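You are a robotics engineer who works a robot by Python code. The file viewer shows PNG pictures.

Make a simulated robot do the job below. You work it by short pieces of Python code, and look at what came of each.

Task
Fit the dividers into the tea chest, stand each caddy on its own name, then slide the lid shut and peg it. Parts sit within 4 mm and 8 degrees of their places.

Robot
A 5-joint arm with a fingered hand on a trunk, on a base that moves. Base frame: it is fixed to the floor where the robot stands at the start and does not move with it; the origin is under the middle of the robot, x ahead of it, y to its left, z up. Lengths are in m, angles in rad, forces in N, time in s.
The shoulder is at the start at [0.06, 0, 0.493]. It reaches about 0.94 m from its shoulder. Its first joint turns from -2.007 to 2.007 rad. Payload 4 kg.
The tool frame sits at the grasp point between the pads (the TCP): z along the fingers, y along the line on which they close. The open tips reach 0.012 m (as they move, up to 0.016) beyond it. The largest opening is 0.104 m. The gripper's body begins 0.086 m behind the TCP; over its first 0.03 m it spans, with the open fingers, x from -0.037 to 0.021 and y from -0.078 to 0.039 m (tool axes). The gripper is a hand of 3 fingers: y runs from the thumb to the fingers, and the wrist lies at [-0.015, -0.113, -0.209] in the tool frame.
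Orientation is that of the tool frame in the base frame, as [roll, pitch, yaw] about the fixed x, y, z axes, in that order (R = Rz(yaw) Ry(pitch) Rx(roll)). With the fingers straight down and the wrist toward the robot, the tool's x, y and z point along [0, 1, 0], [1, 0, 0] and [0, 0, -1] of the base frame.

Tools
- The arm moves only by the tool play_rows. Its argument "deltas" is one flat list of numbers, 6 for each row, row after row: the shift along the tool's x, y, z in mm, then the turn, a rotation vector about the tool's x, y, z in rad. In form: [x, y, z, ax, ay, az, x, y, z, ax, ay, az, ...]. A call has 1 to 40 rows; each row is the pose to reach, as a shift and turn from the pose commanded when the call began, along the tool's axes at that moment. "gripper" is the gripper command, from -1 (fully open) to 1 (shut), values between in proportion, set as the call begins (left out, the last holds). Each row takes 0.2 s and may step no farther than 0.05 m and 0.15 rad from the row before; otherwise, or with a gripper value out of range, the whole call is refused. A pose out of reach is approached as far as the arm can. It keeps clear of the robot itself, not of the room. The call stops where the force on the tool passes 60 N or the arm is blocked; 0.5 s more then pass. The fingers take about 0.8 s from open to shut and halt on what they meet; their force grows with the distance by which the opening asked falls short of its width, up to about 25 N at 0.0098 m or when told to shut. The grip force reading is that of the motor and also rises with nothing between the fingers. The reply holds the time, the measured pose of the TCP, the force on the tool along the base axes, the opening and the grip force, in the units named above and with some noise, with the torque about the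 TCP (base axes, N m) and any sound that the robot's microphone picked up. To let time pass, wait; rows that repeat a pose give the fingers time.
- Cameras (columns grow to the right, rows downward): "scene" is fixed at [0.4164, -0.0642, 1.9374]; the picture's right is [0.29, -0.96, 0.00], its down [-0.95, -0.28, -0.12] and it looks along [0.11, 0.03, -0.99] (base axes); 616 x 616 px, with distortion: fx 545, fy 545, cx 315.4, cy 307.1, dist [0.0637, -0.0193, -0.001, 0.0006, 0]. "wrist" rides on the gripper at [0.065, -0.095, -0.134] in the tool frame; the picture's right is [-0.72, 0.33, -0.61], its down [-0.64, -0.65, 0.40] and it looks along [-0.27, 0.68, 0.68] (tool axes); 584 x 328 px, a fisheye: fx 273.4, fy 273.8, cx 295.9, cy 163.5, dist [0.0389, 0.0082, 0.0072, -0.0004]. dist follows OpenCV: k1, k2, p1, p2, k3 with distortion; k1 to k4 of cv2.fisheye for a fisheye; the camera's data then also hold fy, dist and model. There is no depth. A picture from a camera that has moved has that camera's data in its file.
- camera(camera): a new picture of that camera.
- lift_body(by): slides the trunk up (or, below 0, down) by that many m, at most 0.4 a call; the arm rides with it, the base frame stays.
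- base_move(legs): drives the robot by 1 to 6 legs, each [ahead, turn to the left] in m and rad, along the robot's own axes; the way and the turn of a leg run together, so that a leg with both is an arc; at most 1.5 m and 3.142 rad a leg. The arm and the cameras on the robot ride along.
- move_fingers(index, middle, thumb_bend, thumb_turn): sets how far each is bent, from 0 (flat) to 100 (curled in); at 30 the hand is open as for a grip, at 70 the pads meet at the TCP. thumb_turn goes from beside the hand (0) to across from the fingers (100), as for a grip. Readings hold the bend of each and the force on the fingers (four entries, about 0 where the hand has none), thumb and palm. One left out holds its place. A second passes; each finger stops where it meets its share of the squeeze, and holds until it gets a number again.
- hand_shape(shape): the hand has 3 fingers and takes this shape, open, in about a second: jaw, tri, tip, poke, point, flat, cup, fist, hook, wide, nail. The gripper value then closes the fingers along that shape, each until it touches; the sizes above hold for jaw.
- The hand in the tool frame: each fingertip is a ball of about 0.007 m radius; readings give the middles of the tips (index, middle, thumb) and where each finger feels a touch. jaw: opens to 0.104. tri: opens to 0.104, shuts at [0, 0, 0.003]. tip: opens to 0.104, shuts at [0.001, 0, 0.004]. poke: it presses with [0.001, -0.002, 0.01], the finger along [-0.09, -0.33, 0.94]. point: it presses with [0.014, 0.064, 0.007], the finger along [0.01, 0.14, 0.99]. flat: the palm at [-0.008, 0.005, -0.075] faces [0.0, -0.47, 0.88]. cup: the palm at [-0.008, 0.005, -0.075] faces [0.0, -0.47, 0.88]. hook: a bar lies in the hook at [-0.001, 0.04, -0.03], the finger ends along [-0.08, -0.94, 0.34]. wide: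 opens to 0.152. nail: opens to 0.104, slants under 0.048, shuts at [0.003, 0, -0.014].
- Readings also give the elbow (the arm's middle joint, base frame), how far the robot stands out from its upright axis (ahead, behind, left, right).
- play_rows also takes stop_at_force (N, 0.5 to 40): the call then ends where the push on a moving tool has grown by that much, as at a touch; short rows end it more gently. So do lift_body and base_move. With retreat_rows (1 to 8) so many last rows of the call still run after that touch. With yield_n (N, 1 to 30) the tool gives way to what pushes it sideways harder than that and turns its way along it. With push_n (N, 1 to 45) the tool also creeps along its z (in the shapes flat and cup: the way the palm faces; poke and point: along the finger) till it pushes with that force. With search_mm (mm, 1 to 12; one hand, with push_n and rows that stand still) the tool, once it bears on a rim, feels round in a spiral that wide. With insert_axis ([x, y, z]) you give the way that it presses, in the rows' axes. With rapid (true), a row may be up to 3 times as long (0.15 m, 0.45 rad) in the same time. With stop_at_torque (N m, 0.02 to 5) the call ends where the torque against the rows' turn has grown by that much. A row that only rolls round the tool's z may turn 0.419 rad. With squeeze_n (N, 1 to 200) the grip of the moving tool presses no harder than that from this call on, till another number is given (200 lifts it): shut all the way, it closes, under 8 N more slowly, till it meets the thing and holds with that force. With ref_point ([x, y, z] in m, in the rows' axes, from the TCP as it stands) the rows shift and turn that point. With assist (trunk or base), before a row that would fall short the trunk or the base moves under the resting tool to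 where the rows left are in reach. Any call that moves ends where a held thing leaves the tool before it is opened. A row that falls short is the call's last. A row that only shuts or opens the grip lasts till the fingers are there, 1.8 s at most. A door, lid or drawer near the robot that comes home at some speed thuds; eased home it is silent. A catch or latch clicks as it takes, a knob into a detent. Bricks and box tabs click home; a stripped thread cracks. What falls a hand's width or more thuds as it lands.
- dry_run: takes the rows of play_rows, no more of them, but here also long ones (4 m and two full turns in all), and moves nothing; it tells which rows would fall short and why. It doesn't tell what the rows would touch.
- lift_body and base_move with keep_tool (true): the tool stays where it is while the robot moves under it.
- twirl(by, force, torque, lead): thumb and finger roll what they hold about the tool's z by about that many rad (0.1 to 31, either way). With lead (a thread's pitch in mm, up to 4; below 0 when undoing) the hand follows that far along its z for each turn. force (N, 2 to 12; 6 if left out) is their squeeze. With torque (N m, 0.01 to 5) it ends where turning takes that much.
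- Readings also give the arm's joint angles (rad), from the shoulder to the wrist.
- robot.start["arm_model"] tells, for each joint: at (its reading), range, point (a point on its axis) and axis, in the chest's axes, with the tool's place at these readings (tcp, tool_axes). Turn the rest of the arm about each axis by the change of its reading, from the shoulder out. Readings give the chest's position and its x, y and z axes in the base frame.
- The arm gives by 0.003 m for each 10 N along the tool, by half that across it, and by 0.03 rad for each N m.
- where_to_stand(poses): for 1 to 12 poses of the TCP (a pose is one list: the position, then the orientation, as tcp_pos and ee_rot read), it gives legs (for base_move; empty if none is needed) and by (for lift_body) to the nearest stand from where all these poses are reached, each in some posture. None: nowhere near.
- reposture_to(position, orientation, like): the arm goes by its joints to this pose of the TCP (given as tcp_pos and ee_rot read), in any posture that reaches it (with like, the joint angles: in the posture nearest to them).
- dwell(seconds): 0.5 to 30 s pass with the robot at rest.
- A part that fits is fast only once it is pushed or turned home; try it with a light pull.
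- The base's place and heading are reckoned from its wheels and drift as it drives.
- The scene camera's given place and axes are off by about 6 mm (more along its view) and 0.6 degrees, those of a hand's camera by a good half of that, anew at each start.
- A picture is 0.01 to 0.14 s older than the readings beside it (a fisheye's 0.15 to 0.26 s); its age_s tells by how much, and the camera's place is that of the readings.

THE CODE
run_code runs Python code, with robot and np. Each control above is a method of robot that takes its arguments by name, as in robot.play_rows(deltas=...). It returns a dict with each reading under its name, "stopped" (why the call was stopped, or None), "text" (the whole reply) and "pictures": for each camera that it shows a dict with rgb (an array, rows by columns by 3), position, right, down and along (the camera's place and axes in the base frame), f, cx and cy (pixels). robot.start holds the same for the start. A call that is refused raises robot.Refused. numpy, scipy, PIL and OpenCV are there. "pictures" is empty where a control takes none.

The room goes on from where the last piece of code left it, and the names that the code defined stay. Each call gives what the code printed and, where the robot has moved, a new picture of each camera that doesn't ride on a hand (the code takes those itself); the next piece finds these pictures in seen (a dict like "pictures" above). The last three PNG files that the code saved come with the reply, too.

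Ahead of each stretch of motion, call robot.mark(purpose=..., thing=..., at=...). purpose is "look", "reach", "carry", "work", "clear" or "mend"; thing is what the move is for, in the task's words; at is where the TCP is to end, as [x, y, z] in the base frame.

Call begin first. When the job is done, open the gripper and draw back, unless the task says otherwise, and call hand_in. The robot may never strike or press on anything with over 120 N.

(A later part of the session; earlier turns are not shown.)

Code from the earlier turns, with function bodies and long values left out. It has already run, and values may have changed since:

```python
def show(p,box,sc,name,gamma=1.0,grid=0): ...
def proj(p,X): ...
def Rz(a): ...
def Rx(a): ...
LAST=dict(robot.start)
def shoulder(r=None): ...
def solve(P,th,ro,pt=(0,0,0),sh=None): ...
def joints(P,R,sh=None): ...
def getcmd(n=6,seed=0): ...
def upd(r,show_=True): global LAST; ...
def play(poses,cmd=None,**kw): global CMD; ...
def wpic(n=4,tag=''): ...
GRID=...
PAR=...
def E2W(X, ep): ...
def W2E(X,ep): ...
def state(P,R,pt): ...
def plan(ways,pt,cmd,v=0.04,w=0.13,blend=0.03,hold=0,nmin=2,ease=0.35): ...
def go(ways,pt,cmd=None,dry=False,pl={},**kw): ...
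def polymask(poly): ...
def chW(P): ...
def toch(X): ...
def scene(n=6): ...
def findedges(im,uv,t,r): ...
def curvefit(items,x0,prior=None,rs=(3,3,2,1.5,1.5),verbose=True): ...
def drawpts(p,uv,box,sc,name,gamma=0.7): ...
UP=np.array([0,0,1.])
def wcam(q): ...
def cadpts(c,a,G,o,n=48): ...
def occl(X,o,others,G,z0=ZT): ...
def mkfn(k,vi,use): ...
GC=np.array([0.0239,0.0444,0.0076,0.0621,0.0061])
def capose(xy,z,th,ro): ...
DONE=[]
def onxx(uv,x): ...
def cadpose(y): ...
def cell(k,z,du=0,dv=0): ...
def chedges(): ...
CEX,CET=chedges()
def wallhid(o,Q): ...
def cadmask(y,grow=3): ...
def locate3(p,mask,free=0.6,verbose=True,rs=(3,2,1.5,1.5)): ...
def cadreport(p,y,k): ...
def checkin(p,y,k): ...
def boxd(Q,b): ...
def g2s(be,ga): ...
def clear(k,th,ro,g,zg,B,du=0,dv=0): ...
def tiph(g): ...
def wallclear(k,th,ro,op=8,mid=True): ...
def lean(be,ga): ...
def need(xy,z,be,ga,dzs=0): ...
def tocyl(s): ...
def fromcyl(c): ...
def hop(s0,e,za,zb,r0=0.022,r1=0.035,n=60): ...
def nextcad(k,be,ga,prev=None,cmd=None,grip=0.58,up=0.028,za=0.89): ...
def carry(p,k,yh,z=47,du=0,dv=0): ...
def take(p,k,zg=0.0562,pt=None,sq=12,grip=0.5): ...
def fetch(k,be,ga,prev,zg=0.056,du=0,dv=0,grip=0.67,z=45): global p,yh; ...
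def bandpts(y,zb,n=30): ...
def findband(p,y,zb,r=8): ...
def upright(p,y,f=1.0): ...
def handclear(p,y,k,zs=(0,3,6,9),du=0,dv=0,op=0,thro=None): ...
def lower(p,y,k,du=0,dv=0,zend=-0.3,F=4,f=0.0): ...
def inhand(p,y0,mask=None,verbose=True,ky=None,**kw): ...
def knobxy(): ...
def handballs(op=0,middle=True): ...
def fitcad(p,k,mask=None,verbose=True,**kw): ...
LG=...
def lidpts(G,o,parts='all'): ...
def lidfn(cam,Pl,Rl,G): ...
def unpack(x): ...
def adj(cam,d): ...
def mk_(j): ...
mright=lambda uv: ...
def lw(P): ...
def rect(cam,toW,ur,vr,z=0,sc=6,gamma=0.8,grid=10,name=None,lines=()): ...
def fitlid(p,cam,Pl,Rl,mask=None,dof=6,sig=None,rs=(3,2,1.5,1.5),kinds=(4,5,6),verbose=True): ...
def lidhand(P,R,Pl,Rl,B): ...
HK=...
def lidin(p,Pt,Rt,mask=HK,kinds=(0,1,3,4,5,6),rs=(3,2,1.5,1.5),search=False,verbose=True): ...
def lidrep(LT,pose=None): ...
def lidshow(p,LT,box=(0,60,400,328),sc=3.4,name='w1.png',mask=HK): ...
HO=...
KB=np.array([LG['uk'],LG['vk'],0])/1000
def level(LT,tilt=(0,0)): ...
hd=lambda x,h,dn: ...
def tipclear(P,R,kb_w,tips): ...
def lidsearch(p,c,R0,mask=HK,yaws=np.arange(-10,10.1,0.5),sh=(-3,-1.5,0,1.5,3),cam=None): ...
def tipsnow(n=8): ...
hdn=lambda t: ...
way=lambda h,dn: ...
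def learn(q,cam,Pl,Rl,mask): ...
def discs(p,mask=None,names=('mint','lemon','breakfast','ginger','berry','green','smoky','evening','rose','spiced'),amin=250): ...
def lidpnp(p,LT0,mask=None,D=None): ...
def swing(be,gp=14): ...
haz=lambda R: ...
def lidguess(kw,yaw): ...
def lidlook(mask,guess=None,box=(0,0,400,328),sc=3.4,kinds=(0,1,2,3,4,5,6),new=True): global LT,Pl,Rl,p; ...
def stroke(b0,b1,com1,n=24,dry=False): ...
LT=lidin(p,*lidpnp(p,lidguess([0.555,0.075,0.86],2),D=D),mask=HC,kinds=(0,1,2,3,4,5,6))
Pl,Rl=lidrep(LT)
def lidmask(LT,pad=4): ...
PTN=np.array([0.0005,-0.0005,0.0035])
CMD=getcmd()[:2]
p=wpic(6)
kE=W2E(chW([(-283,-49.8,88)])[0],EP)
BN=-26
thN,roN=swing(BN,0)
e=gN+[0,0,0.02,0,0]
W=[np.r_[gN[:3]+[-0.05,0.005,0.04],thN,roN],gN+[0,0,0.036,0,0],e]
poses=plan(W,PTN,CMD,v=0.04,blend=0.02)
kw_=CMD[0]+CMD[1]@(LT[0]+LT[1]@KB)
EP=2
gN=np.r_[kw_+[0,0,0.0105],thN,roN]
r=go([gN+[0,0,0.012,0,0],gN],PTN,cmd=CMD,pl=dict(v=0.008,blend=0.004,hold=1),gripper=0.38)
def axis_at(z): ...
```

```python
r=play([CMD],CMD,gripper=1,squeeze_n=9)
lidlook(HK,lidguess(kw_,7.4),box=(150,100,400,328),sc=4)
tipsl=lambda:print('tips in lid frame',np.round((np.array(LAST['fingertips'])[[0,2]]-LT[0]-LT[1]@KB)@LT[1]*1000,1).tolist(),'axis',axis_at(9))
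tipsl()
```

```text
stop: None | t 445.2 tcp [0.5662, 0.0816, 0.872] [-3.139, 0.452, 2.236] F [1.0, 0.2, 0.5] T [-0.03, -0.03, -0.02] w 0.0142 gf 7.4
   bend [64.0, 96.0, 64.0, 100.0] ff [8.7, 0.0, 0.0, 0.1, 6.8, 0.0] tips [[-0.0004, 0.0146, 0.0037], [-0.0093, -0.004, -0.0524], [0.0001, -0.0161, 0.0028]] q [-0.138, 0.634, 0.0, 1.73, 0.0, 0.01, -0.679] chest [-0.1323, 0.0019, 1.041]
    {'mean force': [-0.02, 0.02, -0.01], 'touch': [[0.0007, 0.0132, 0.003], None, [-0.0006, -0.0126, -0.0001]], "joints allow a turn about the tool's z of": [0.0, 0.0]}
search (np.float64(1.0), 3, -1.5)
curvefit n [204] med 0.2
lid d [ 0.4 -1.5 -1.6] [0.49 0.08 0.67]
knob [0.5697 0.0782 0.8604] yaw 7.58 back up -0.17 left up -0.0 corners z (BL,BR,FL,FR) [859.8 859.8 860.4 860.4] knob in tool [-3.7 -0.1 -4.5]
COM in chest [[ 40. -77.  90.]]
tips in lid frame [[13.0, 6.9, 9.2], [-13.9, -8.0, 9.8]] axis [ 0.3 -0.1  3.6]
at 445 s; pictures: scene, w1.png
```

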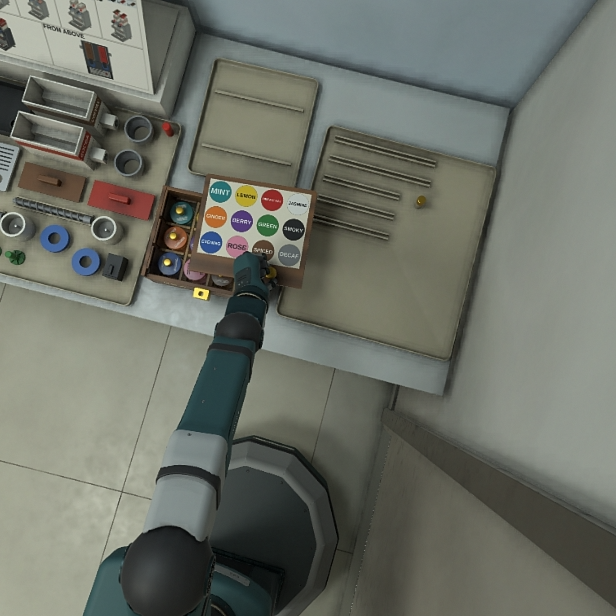

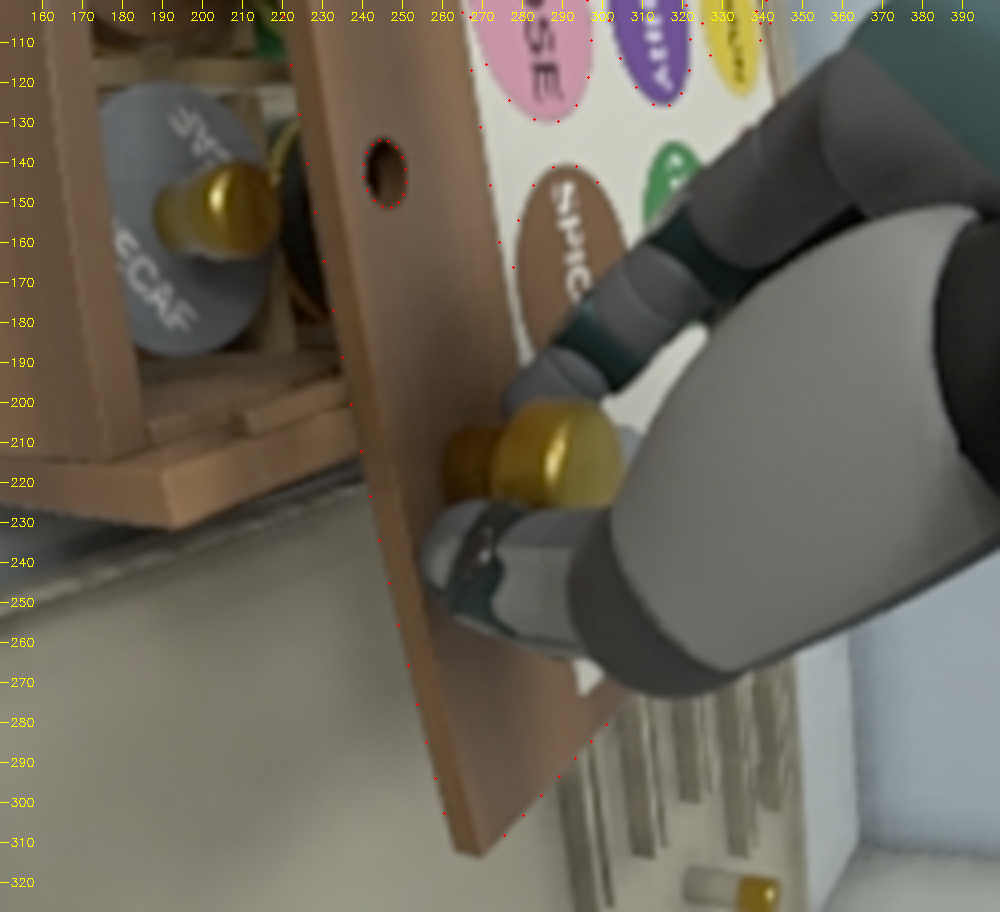

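```python
def stroke(b0,b1,com1,n=12,gp=14,zp=0.0154):
    pt=LT[0]+LT[1]@(KB+[0,0,zp]); P0,R0=CMD; k0=P0+R0@pt; Rl_=R0@LT[1]; y0=np.arctan2(Rl_[1,0],Rl_[0,0]); h0=haz(R0); d=np.array([-0.0833,-0.0498,0]); c0=k0-Rz(y0)@d
    c1=W2E(chW([(*com1,0)])[0],EP); c1[2]=c0[2]; W=[]
    for t in np.linspace(0,1,n+1)[1:]:
        th,ro=swing(b0+(b1-b0)*t,gp); k=k0
        for i in range(4):
            y=y0+np.radians(haz(solve(k,th,ro,pt)[1])-h0); k=c0+(c1-c0)*t+Rz(y)@d
        W.append(np.r_[k,th,ro])
    print('yaw to',round(np.degrees(y),1),'knob',np.round(toch(E2W(k,EP)))); return W,pt,np.degrees(y)
W,pt,ye=stroke(BN,-12.5,(50,-76),gp=0,zp=0.0105)
robot.mark(purpose='work',thing='lid',at=[float(v) for v in solve(W[-1][:3],*W[-1][3:],pt)[0]])
r=go(W,pt,cmd=CMD,pl=dict(v=0.02,w=0.075,blend=0.0005,hold=2))
lidlook(HK,lidguess(W[-1][:3]-[0,0,0.0105],ye+4),box=(0,0,400,328)); tipsl()
```

```text
yaw to -5.9 knob [[ -41. -110.  101.]]
stop: None | t 447.2 tcp [0.5639, 0.1013, 0.8718] [-3.141, 0.221, 2.004] F [-0.1, 0.5, 0.1] T [-0.02, 0.0, 0.0] w 0.0151 gf 4.2
   bend [64.0, 99.0, 64.0, 100.0] ff [9.6, 0.0, 0.0, 0.0, 4.1, 0.1] tips [[0.0006, 0.0136, 0.0034], [-0.0072, -0.0032, -0.0571], [0.001, -0.0161, 0.0034]] q [-0.152, 0.658, 0.0, 1.639, 0.0, 0.169, -0.356] chest [-0.1324, 0.0019, 1.041]
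    {'mean force': [0.1, 0.09, -0.31], 'touch': [[0.0009, 0.0139, 0.0044], None, [-0.0003, -0.011, -0.0011]], "joints allow a turn about the tool's z of": [0.0, 0.0]}
discs ['lemon', 'berry', 'evening', 'rose'] res 135.5
curvefit n [130] med 0.45
lid d [ 0.5 -0.7 -0.9] [-0.02  0.13  0.02]
knob [0.6297 0.125  0.8981] yaw 136.97 back up -43.2 left up 35.02 corners z (BL,BR,FL,FR) [ 859.3  719.9 1011.6  872.3] knob in tool [  1.1  81.1 -30.4]
COM in chest [[-51. -35.  96.]]
tips in lid frame [[36.8, 16.7, -45.7], [44.5, 34.8, -68.0]] axis [ -3.8  74.3 -27.1]
at 447 s; pictures: scene, w1.png
```

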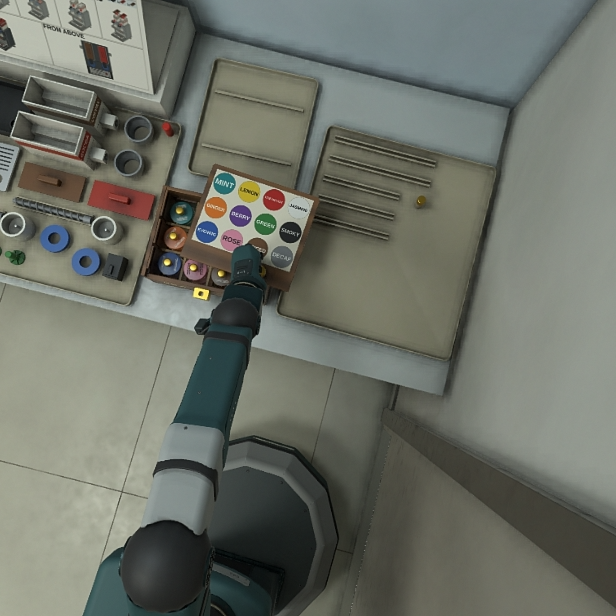

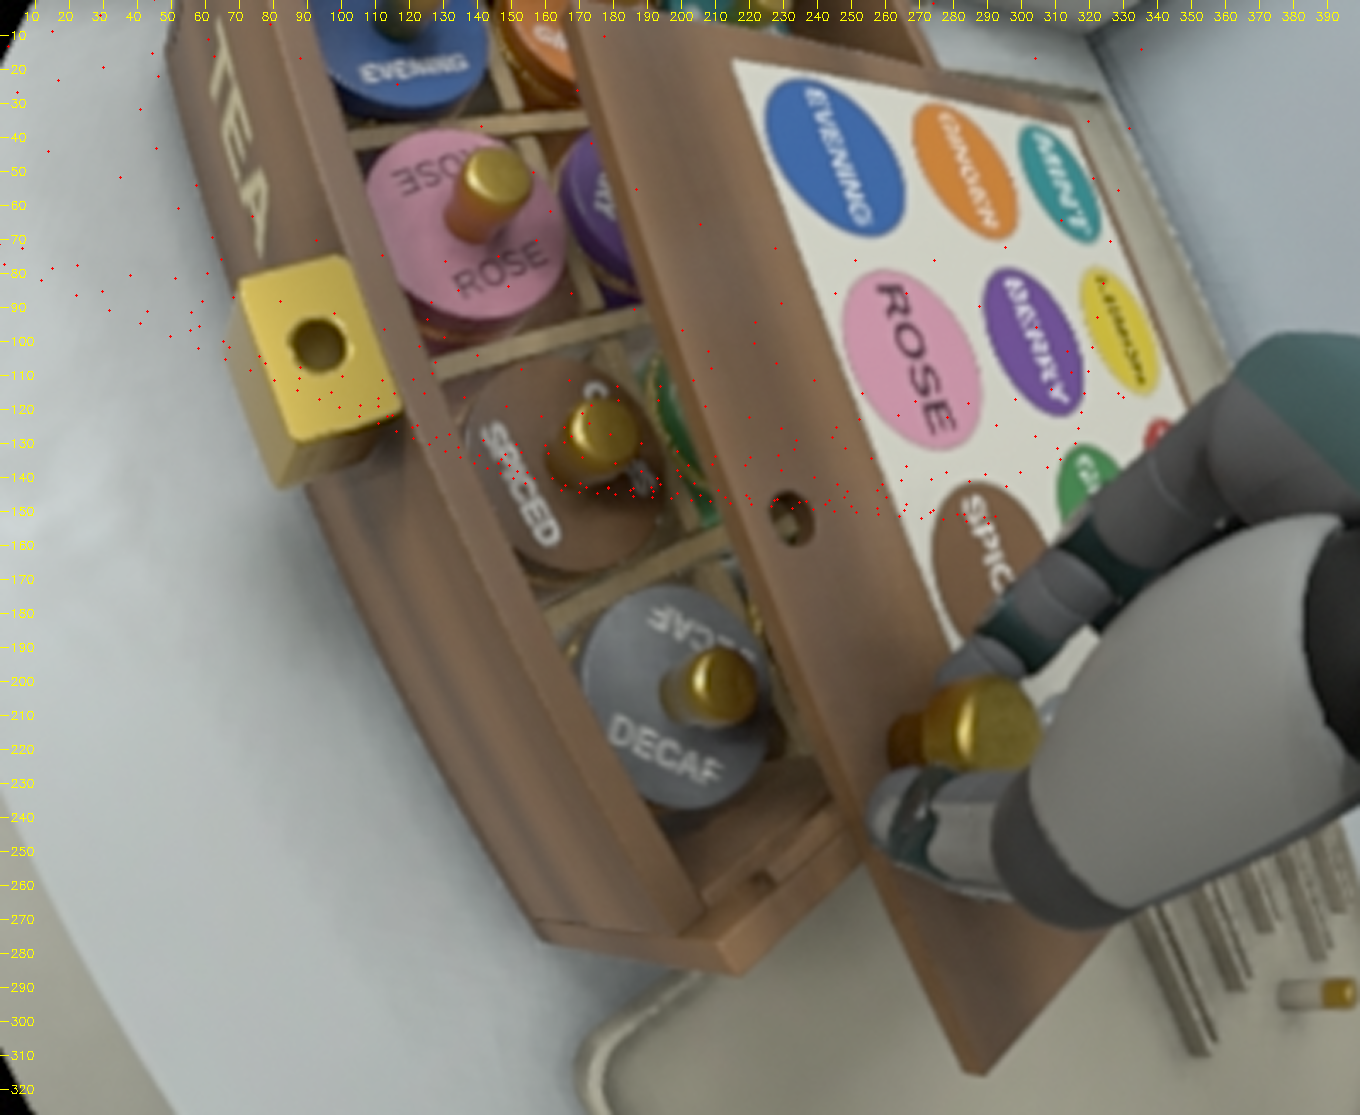

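```python
def lidlook(mask,guess=None,box=(0,0,400,328),sc=3.4,kinds=(0,1,2,3,4,5,6),new=True,tilt=0):
    global p,LT,Pl,Rl
    if new: p=wpic(4); p['cmd']=CMD
    G0=guess or LT; G0=lidsearch(p,G0[0]+G0[1]@KB,G0[1],mask=mask)
    LT=lidin(p,*G0,mask=mask,kinds=kinds,rs=(4,3,2,1.5,1.5),search=tilt); Pl,Rl=lidrep(LT); print('COM in chest',np.round(toch(Pl+Rl@[-0.015,0,0]))); lidshow(p,LT,box=box,sc=sc,mask=mask)
lidlook(HK,lidguess(W[-1][:3]-[0,0,0.0105],ye+4),new=False); tipsl()
```

```text
search (np.float64(0.0), 0, 1.5)
curvefit n [225] med 0.15
lid d [-1.4 -0.7  1.1] [ 0.35  0.33 -0.17]
knob [0.5674 0.0985 0.8603] yaw -1.77 back up -0.48 left up 0.13 corners z (BL,BR,FL,FR) [859.1 858.6 860.8 860.3] knob in tool [-2.5 -0.  -4.9]
COM in chest [[ 47. -70.  89.]]
tips in lid frame [[11.7, 7.2, 9.3], [-15.0, -5.8, 9.0]] axis [-0.5 -0.1  3.9]
at 447 s; pictures: w1.png
```

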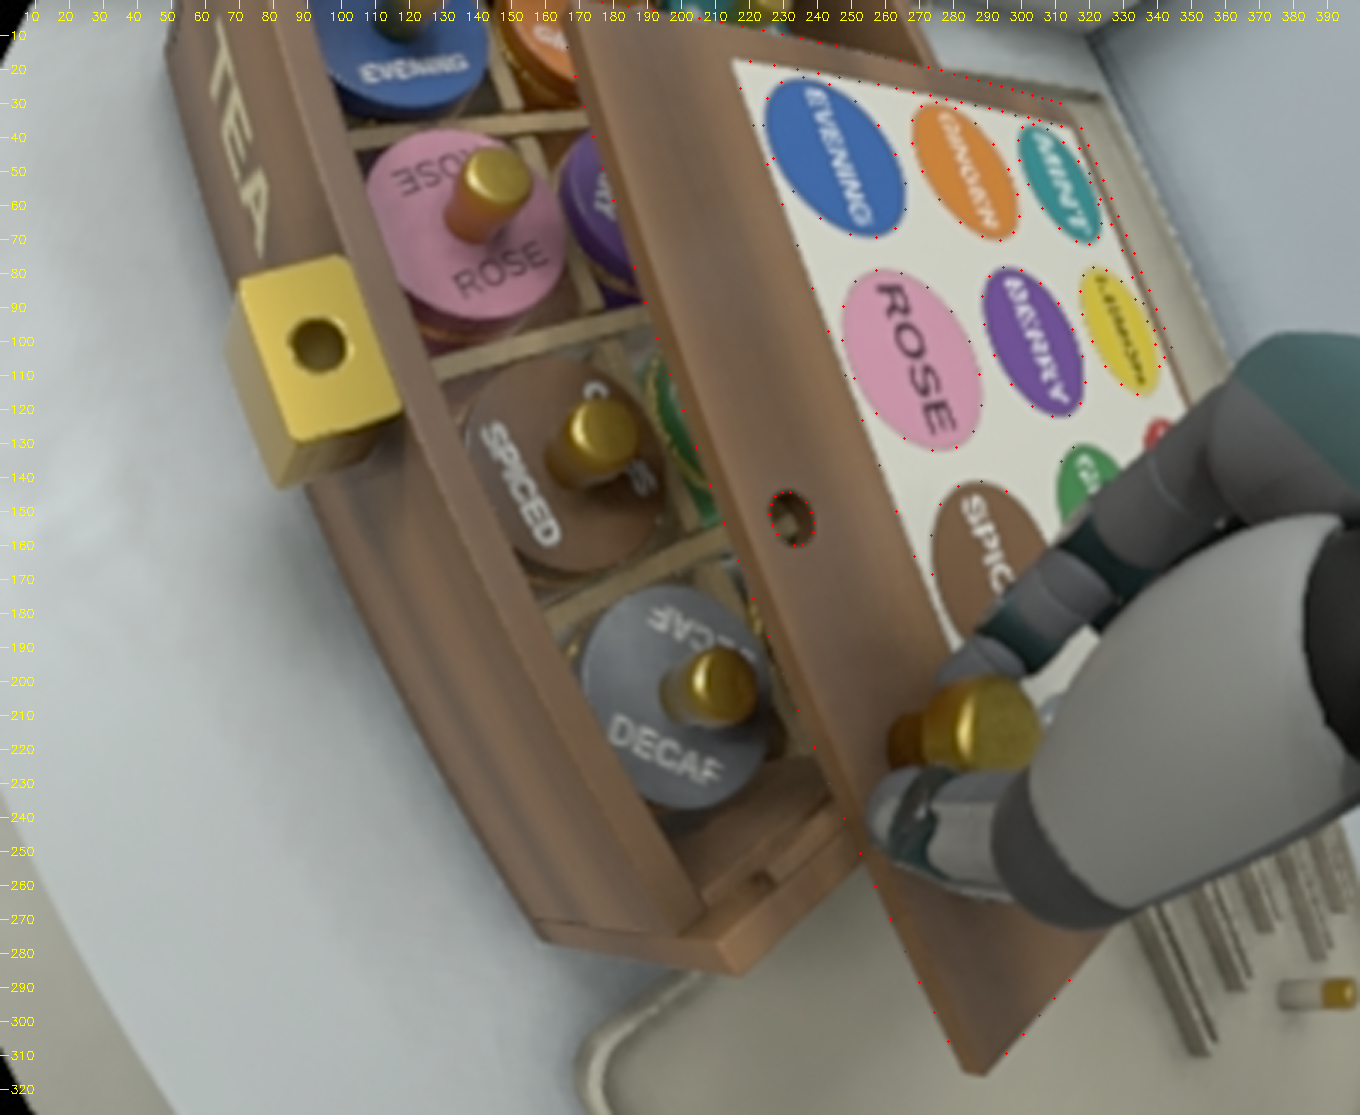

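```python
robot.mark(purpose='carry',thing='lid',at=[0.322,0.142,0.856])
r=play([CMD]*2,CMD,gripper=1,squeeze_n=20)
lidlook(HK,box=(150,100,400,328),sc=4); tipsl()
```

```text
stop: None | t 447.9 tcp [0.5637, 0.1015, 0.8718] [-3.141, 0.221, 2.004] F [0.7, 0.8, 0.5] T [-0.01, -0.02, -0.02] w 0.015 gf 8.6
   bend [64.0, 100.0, 64.0, 100.0] ff [12.7, 0.0, 0.0, 0.0, 10.1, 0.0] tips [[-0.0007, 0.0141, 0.0036], [-0.0078, -0.003, -0.0591], [0.0001, -0.0147, 0.0034]] q [-0.152, 0.656, 0.0, 1.641, 0.0, 0.169, -0.354] chest [-0.1324, 0.0019, 1.041]
    {'mean force': [0.04, 0.06, -0.3], 'touch': [[0.0014, 0.0128, 0.0028], None, [0.0006, -0.0137, 0.0022]], "joints allow a turn about the tool's z of": [0.0, 0.0]}
search (np.float64(0.0), 0, 1.5)
curvefit n [222] med 0.17
lid d [-1.5 -0.6  0.2] [-0.02  0.03 -0.03]
knob [0.5675 0.0984 0.8604] yaw -1.73 back up -0.49 left up 0.16 corners z (BL,BR,FL,FR) [859.2 858.6 861.  860.3] knob in tool [-2.7 -0.  -4.9]
COM in chest [[ 47. -70.  90.]]
tips in lid frame [[12.7, 6.4, 9.3], [-13.5, -5.7, 9.2]] axis [-0.7 -0.1  3.9]
at 448 s; pictures: scene, w1.png
```

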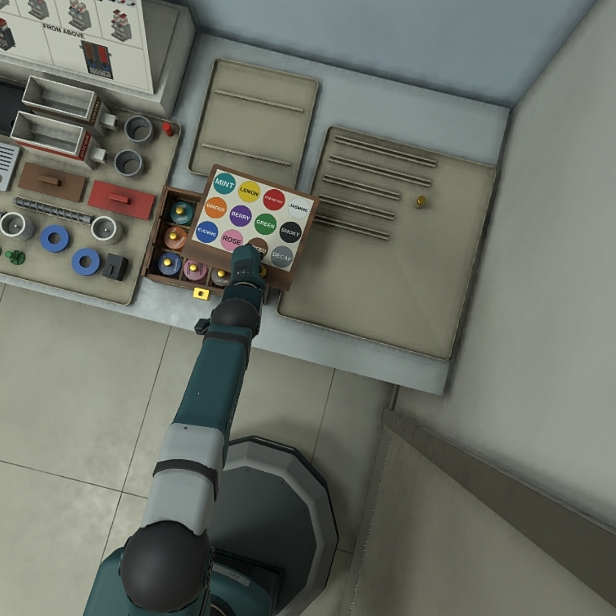

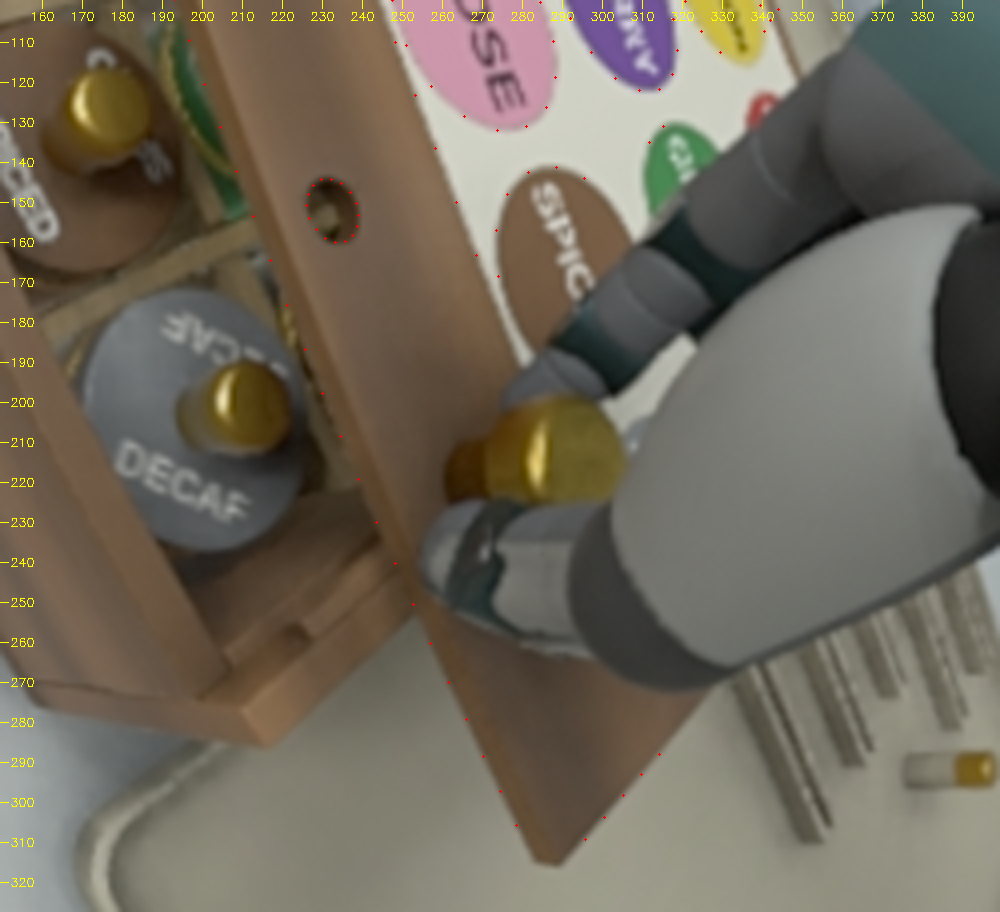

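```python
kb=LT[0]+LT[1]@KB; s0=state(*CMD,kb)
poses=[CMD]*4+plan([s0+[0,0,0.009,0,0]],kb,CMD,v=0.003,hold=2)
r=play(poses,CMD)
if LAST['stopped']: CMD=getcmd()[:2]
lidlook(HK,box=(100,0,400,328),sc=3.4,tilt=4); tipsl()
```

```text
stop: None | t 451.0 tcp [0.5647, 0.1002, 0.8819] [-3.139, 0.22, 2.006] F [-1.2, 0.4, -2.4] T [-0.1, 0.16, -0.02] w 0.0138 gf 20.2
   bend [65.0, 100.0, 65.0, 100.0] ff [28.6, 0.0, 0.1, 0.1, 38.9, 0.0] tips [[0.0008, 0.0134, 0.0034], [-0.0078, -0.003, -0.0591], [-0.0001, -0.0129, 0.0023]] q [-0.152, 0.642, 0.0, 1.634, 0.0, 0.192, -0.356] chest [-0.1322, 0.002, 1.041]
    {'mean force': [-0.07, 0.02, -1.7], 'touch': [[0.0012, 0.0128, 0.001], None, [0.0014, -0.0118, 0.0031]], "joints allow a turn about the tool's z of": [0.0, 0.0]}
search (np.float64(-3.0), -1.5, -3)
search [-0.   0.7 -0. ]
curvefit n [216] med 0.18
lid d [-0.1  3.6 -0.2] [ 0.45 -2.73  0.25]
knob [0.5687 0.0976 0.87  ] yaw -5.1 back up -0.14 left up -2.43 corners z (BL,BR,FL,FR) [862.6 872.3 863.1 872.8] knob in tool [-3.2  1.1 -5.4]
COM in chest [[ 51. -76.  97.]]
tips in lid frame [[9.7, 8.3, 8.9], [-12.8, -5.4, 9.5]] axis [-1.6  0.9  3.4]
at 451 s; pictures: scene, w1.png
```

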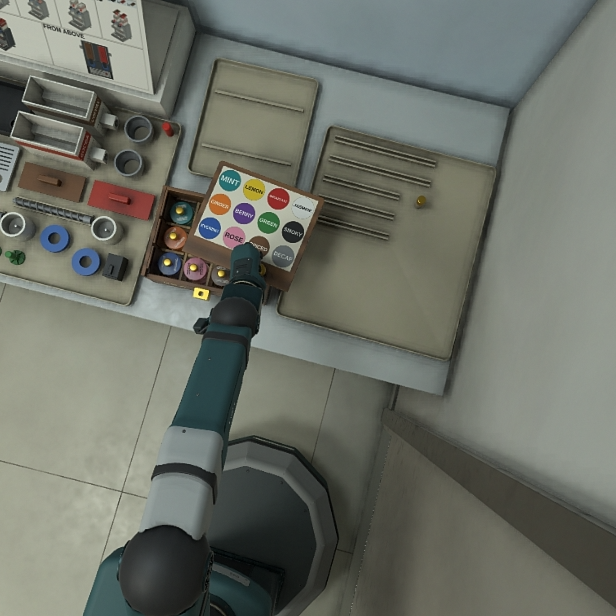

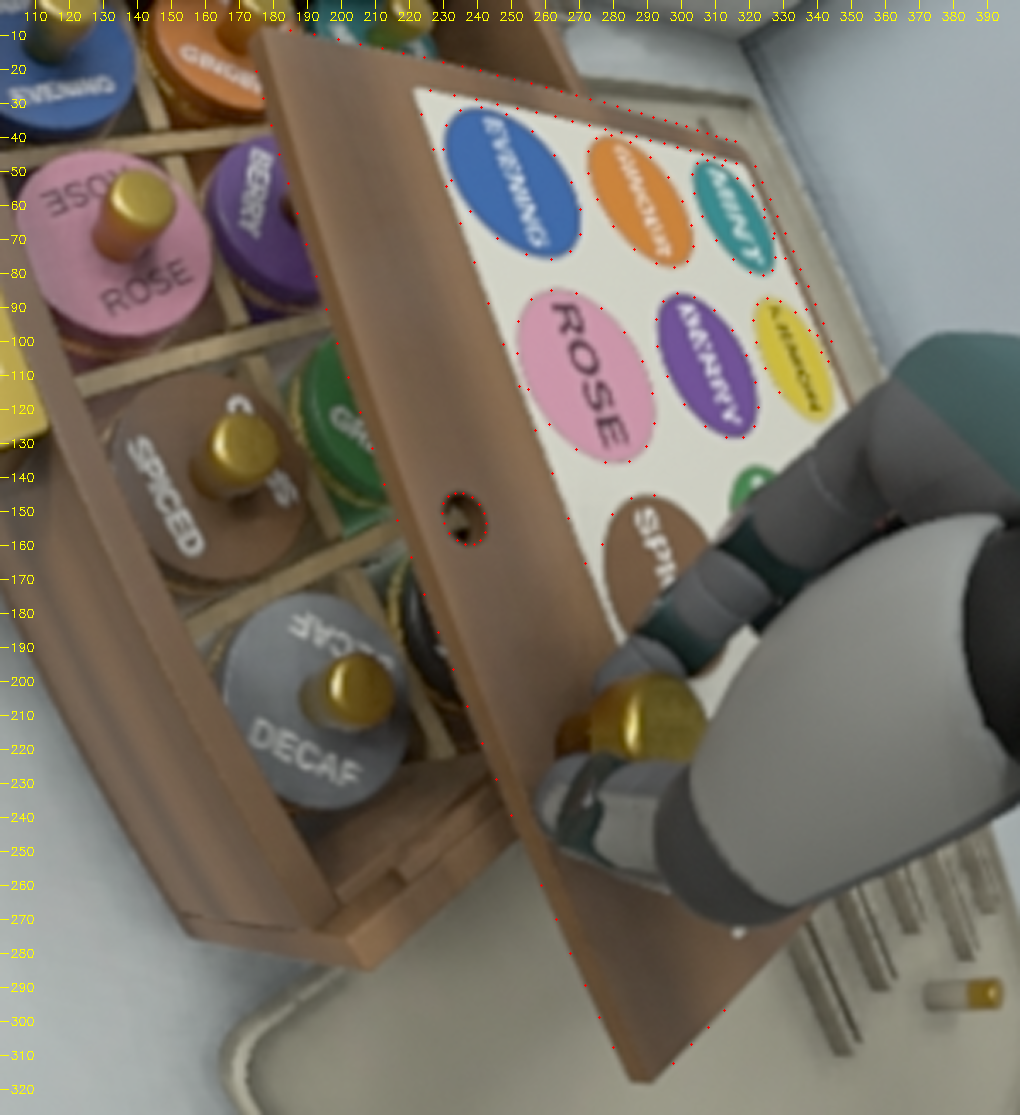

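```python
r=upd(robot.dwell(seconds=3))
if LAST['stopped']: CMD=getcmd()[:2]
lidlook(HK,box=(100,0,400,328),sc=3.4,tilt=4); tipsl()
```

```text
stop: None | t 454.0 tcp [0.5641, 0.1021, 0.8833] [-3.139, 0.22, 2.006] F [-0.2, -0.1, -1.6] T [-0.08, 0.16, 0.0] w 0.0143 gf 20.1
   bend [65.0, 100.0, 65.0, 100.0] ff [26.3, 0.0, 0.0, 0.1, 41.0, 0.0] tips [[0.0008, 0.0134, 0.0034], [-0.0078, -0.003, -0.0591], [0.0002, -0.0138, 0.0021]] q [-0.152, 0.642, 0.0, 1.634, 0.0, 0.192, -0.354] chest [-0.1322, 0.002, 1.041]
    {'mean force': [-0.01, 0.01, -1.84], 'touch': [[0.0013, 0.0126, 0.0007], None, [0.0016, -0.0124, 0.003]]}
search (np.float64(-2.0), 0, 3)
search [-0. -0. -0.]
curvefit n [214] med 0.17
lid d [-1.9 -1.6 -0.2] [-0.41  0.37  0.06]
knob [0.5683 0.0982 0.8698] yaw -7.07 back up 0.09 left up -1.9 corners z (BL,BR,FL,FR) [864.6 872.2 864.3 871.9] knob in tool [-2.6  0.9 -5.3]
COM in chest [[ 52. -79.  98.]]
tips in lid frame [[9.9, 8.2, 9.0], [-13.1, -6.5, 9.9]] axis [-0.9  0.7  3.5]
at 454 s; pictures: scene, w1.png
```

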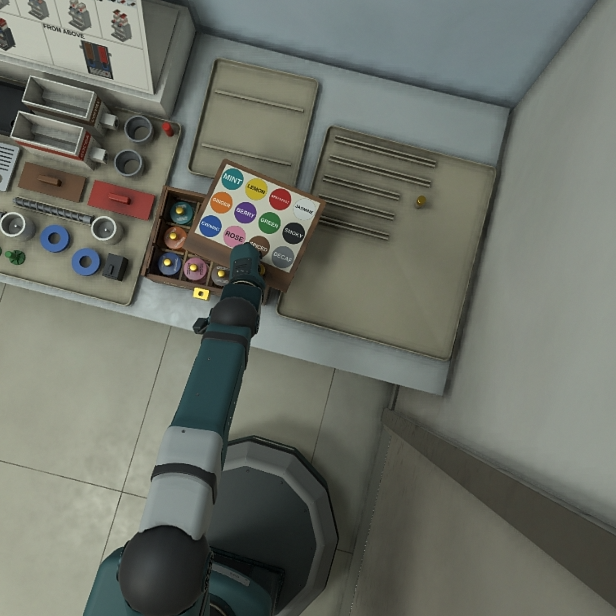

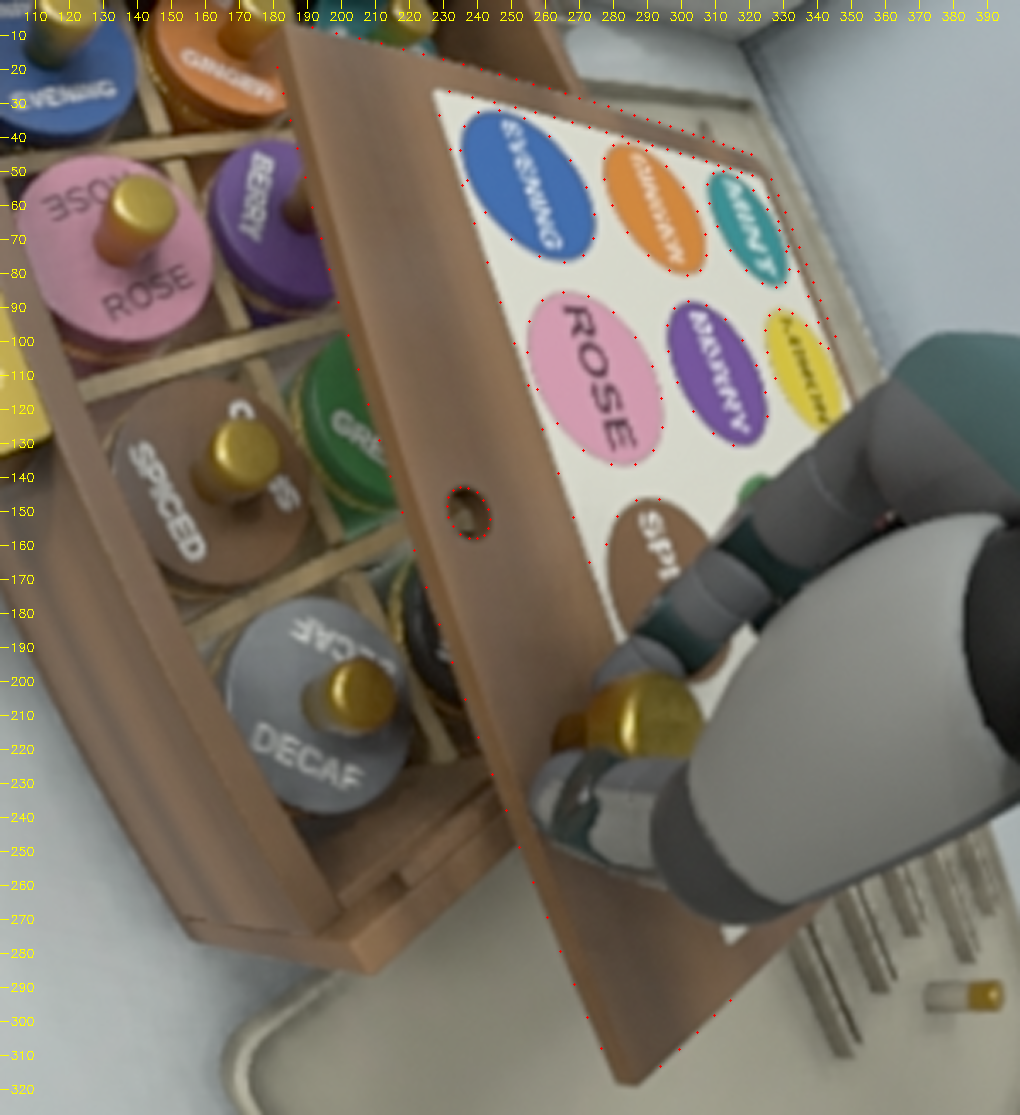

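```python
kb=LT[0]+LT[1]@KB; s0=state(*CMD,kb); thL,roL=level(LT,(0.0,-0.6))
def lidto(u,v,z,thro,kb):
    "state that puts the middle of the lid's leading top edge at chest (u,v,z)"
    X=W2E(chW([(u,v,z)])[0],EP); pe=LT[0]+LT[1]@np.array([0.0865,0,0]); P,R,_=solve(X,*thro,pe); return state(P,R,kb)
e=lidto(-110,0,83,(thL,roL),kb); a=s0.copy(); a[2]+=0.004; b=e.copy(); b[2]=a[2]-0.003
W=[a+(b-a)*0.06+[0,0,0.001,0,0],b,e]; poses=plan(W,kb,CMD,v=0.022,blend=[0.01,0.012],hold=3,ease=0.15); print(len(poses))
def cornersch(pose):
    P,R=pose; return np.round(toch(E2W(P,EP)+(LT[0]+np.array([[84,112,-6.8],[84,-112,-6.8],[LG['uk'],LG['vk'],0]])/1000@LT[1].T)@R.T),1)
for q in poses[:4]+poses[-10:-3]: print(cornersch(q).tolist())
lidrep(LT,poses[-1]); print(joints(*poses[-1]))
```

```text
22
[[167.2, 12.3, 88.8], [123.0, -207.2, 96.2], [-43.4, -110.1, 100.7]]
[[160.4, 14.5, 90.8], [116.8, -205.1, 98.1], [-49.9, -108.4, 102.6]]
[[150.3, 17.7, 92.4], [107.6, -202.0, 99.5], [-59.4, -106.0, 104.1]]
[[137.2, 22.1, 92.7], [95.7, -197.9, 99.5], [-71.9, -102.8, 104.1]]
[[-49.5, 88.3, 92.2], [-66.5, -135.0, 95.6], [-243.5, -59.1, 101.4]]
[[-68.9, 95.8, 92.2], [-82.3, -127.8, 95.2], [-260.5, -54.8, 101.1]]
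[[-86.2, 102.5, 92.1], [-96.1, -121.3, 94.9], [-275.4, -51.0, 100.9]]
[[-100.7, 108.2, 91.7], [-107.6, -115.7, 94.2], [-287.8, -47.8, 100.3]]
[[-109.1, 111.5, 85.7], [-114.1, -112.4, 88.0], [-294.9, -46.0, 94.2]]
[[-110.1, 112.0, 78.8], [-114.9, -112.0, 81.2], [-295.8, -45.8, 87.3]]
[[-110.1, 112.0, 75.0], [-114.9, -112.0, 77.4], [-295.8, -45.8, 83.5]]
knob [0.3082 0.1436 0.8537] yaw 3.16 back up -0.0 left up -0.6 corners z (BL,BR,FL,FR) [852.  854.4 852.  854.4] knob in tool [-2.6  0.9 -5.3]
{'az': np.float64(0.3584040149598341), 'th': np.float64(2.4600359775792158), 'ro': np.float64(-0.31756596294781236), 'off': np.float64(-3.578118112551158e-17), 'r': np.float64(0.284452131326523), 'dz': np.float64(0.03185721892658555), 'D': np.float64(0.28623049700187064)}
at 454 s; pictures: none, as the robot has not moved
```

```python
robot.mark(purpose='carry',thing='lid',at=[float(v) for v in poses[-1][0]])
r=go(W,kb,cmd=CMD,pl=dict(v=0.022,blend=[0.01,0.012],hold=3,ease=0.15))
if LAST['stopped']: CMD=getcmd()[:2]
lidlook(HK,box=(0,0,584,328),sc=2.6,tilt=4); tipsl(); print(cornersch(CMD))
```

```text
stop: None | t 458.5 tcp [0.3053, 0.1471, 0.8654] [3.137, 0.194, 2.177] F [-0.3, 0.8, -2.4] T [-0.11, 0.16, 0.01] w 0.0143 gf 20.2
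   bend [65.0, 100.0, 65.0, 100.0] ff [27.6, 0.0, 0.1, 0.1, 35.0, 0.0] tips [[0.0008, 0.0134, 0.0034], [-0.0078, -0.003, -0.0591], [0.0002, -0.0138, 0.0021]] q [-0.358, 0.155, 0.0, 2.51, 0.0, -0.201, -0.312] chest [-0.1323, 0.002, 1.041]
    {'mean force': [0.2, 0.11, -1.97], 'touch': [[0.0005, 0.0128, 0.0015], None, [0.0019, -0.013, 0.0027]], "joints allow a turn about the tool's z of": [0.0, 0.0]}
search (np.float64(0.0), 0, 1.5)
search [-0. -0. -0.]
curvefit n [211] med 0.15
lid d [-1.5 -0.6  0.1] [-0.21  0.5   0.03]
knob [0.3085 0.1435 0.8536] yaw 3.17 back up -0.09 left up -0.06 corners z (BL,BR,FL,FR) [853.2 853.4 853.5 853.7] knob in tool [-3.   1.  -5.2]
COM in chest [[-211.    2.   83.]]
tips in lid frame [[9.5, 8.4, 9.0], [-13.4, -6.3, 10.1]] axis [-1.3  0.9  3.7]
[[-109.8  112.    76.2]
 [-114.6 -112.    76.4]
 [-295.5  -45.9   83.4]]
at 459 s; pictures: scene, w1.png
```

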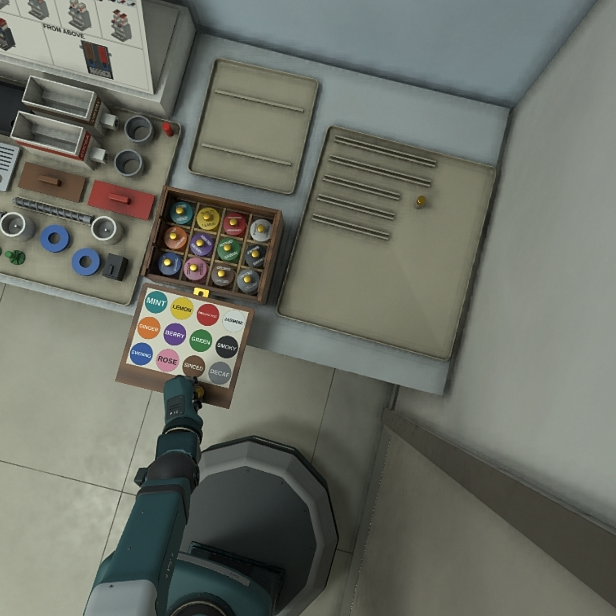

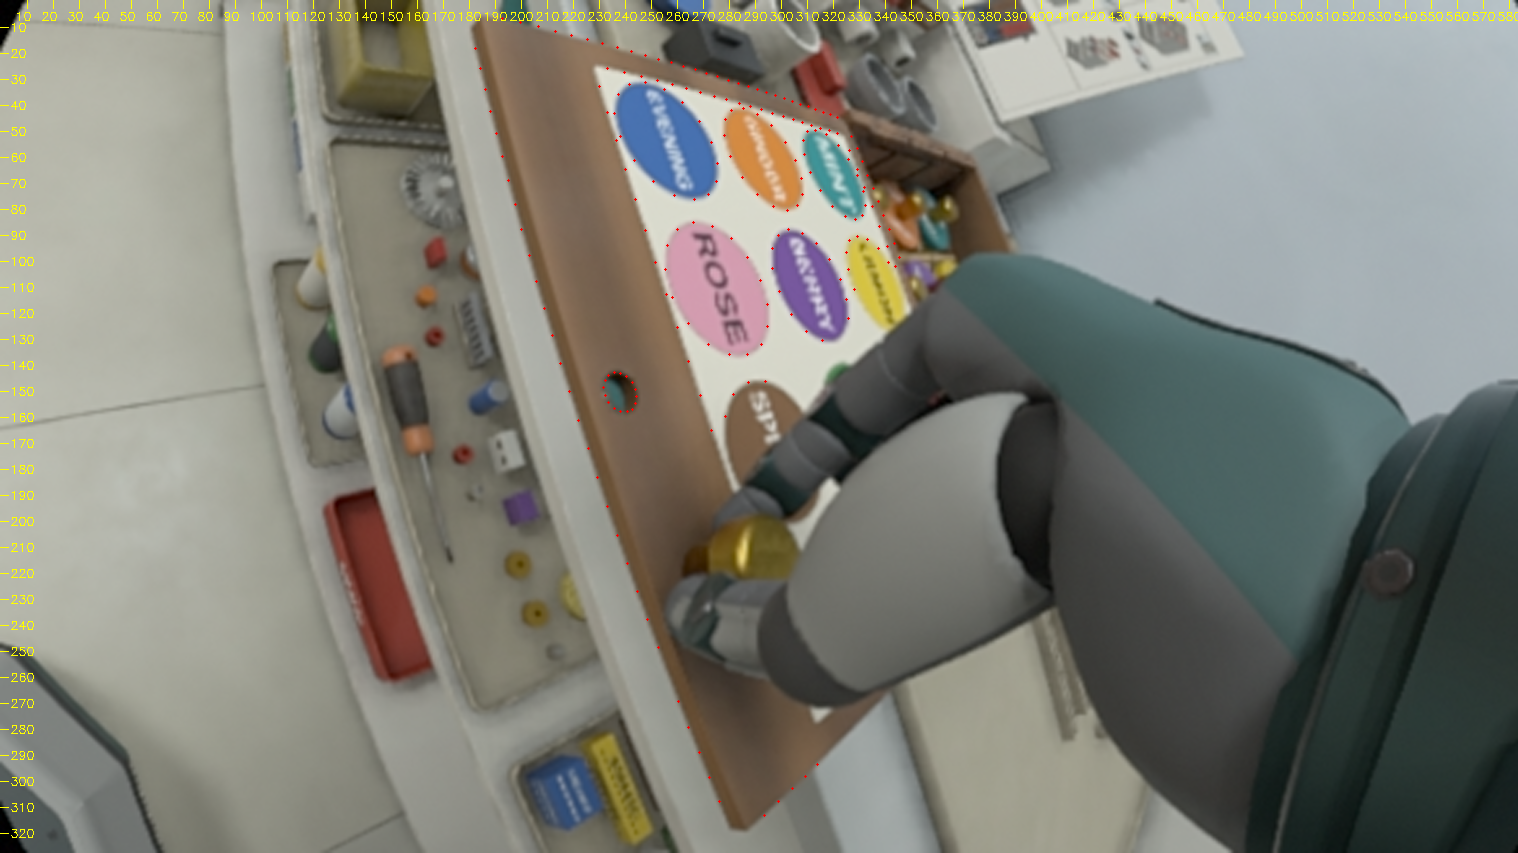

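```python
S2=scene(16); PE1=p
def fitchest_scene(s,maskf=None):
    G=PAR['CH'].copy(); use=~wallhid(toch(s['position'])[0],CEX)&~occl(chW(CEX),s['position'],[cell(k,0) for k in DONE],GC+[0.002,0,0.002,0,0])
    def fn(d):
        R=Rz(G[3]+d[2]/1000); return s,G[:3]+np.r_[d[:2]/1000,0]+CEX/1000@R.T,CET@R.T,use
    d=curvefit([(s['rgb'],maskf,fn)],np.zeros(3),rs=(1.5,1.2,1.0)); G[:2]+=d[:2]/1000; G[3]+=d[2]/1000; print('chest in scene: d mm',np.round(d[:2],1),'deg',round(np.degrees(d[2]/1000),2)); _,X,_,_=fn(d); return G,proj(s,X[use])
GS,huv=fitchest_scene(S2)
tochS=lambda X,G=None:(np.array(X).reshape(-1,3)-(GS if G is None else G)[:3])@Rz((GS if G is None else G)[3])*1000
UV=[huv]; res={}
for k in DONE:
    c0=GS[:3]+Rz(GS[3])@np.r_[np.array(GRID[k])*0.057,0.002]; X,T,Kd,ok=cadpts(c0,UP,GC,S2['position']); use=ok&np.isin(Kd,(0,4))&~wallhid(toch(S2['position'])[0],toch(X))
    def fn(y): return S2,X+np.r_[y/1000,0],T,use
    y=curvefit([(S2['rgb'],None,fn)],np.zeros(2),rs=(2,1.5,1.2),verbose=False); res[k]=np.round(Rz(-GS[3])[:2,:2]@y,1).tolist(); UV.append(proj(S2,(X+np.r_[y/1000,0])[use]))
print(res)
Ps,Rs=fitlid(S2,S2,Pl,Rl,mask=polymask([(150,372),(212,372),(212,420),(150,420)]),sig=[10,10,0.3,0.5,0.5,50],kinds=(1,2,3,5,6),rs=(2,1.5,1.2))
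print('lid corners (scene)',np.round(tochS(Ps+np.array([[86.5,114.4,0],[86.5,-114.4,0],[LG['uk'],LG['vk'],0]])/1000@Rs.T),1).tolist())
X,T,K,ok=lidfn(S2,Ps,Rs,LG); UV.append(proj(S2,X[ok&(K<4)]))
drawpts(S2,np.concatenate(UV),(125,175,295,335),7,'s1.png')
```

```text
curvefit n [330] med 0.16
chest in scene: d mm [ 0.7 -0.1] deg 0.1
{'berry': [-2.3, -0.7], 'smoky': [0.4, -2.0], 'ginger': [-0.2, -1.3], 'rose': [1.6, 0.6], 'spiced': [-0.1, -1.7], 'evening': [0.8, -2.6], 'decaf': [0.5, 1.1], 'green': [0.9, -0.1], 'lemon': [-2.4, -0.9], 'breakfast': [1.6, 2.0], 'jasmine': [-2.2, -1.5], 'mint': [-2.3, -0.9]}
curvefit n [344] med 0.1
lid d [-0.1 -1.   1.7] [ 0.    0.   -0.34]
lid corners (scene) [[-107.3, 113.1, 84.7], [-114.0, -115.6, 84.9], [-296.8, -45.7, 85.1]]
at 459 s; pictures: s1.png
```

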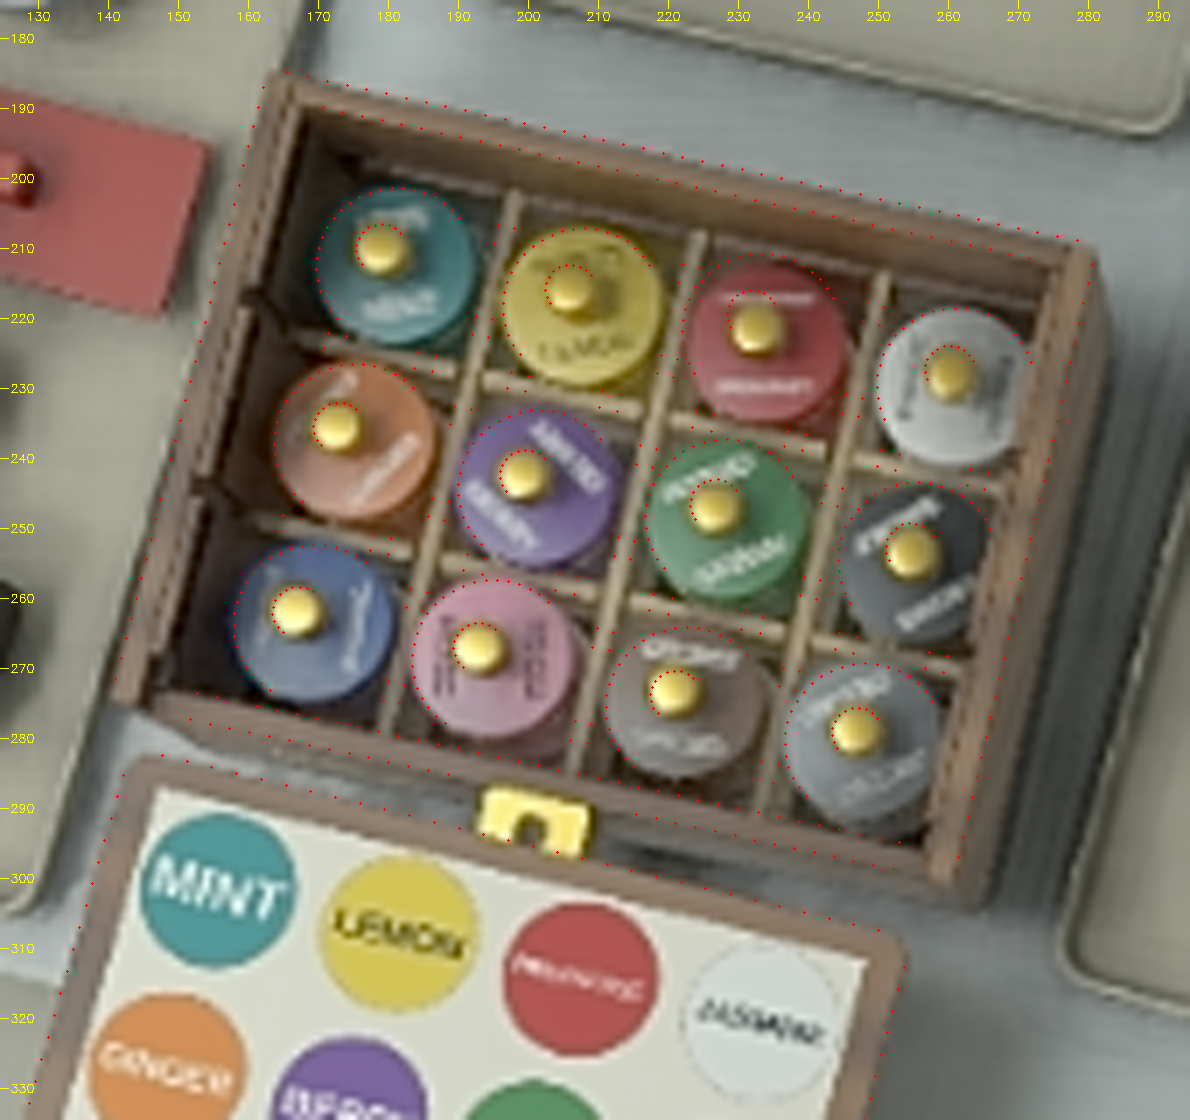

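```python
import inspect
s=scene(8); show(s,(60,130,420,490),3,'s.png',0.8,20)
p=wpic(4); show(p,(0,0,584,328),2,'w.png',0.8,50)
```

```text
at 459 s; pictures: s.png, w.png
```

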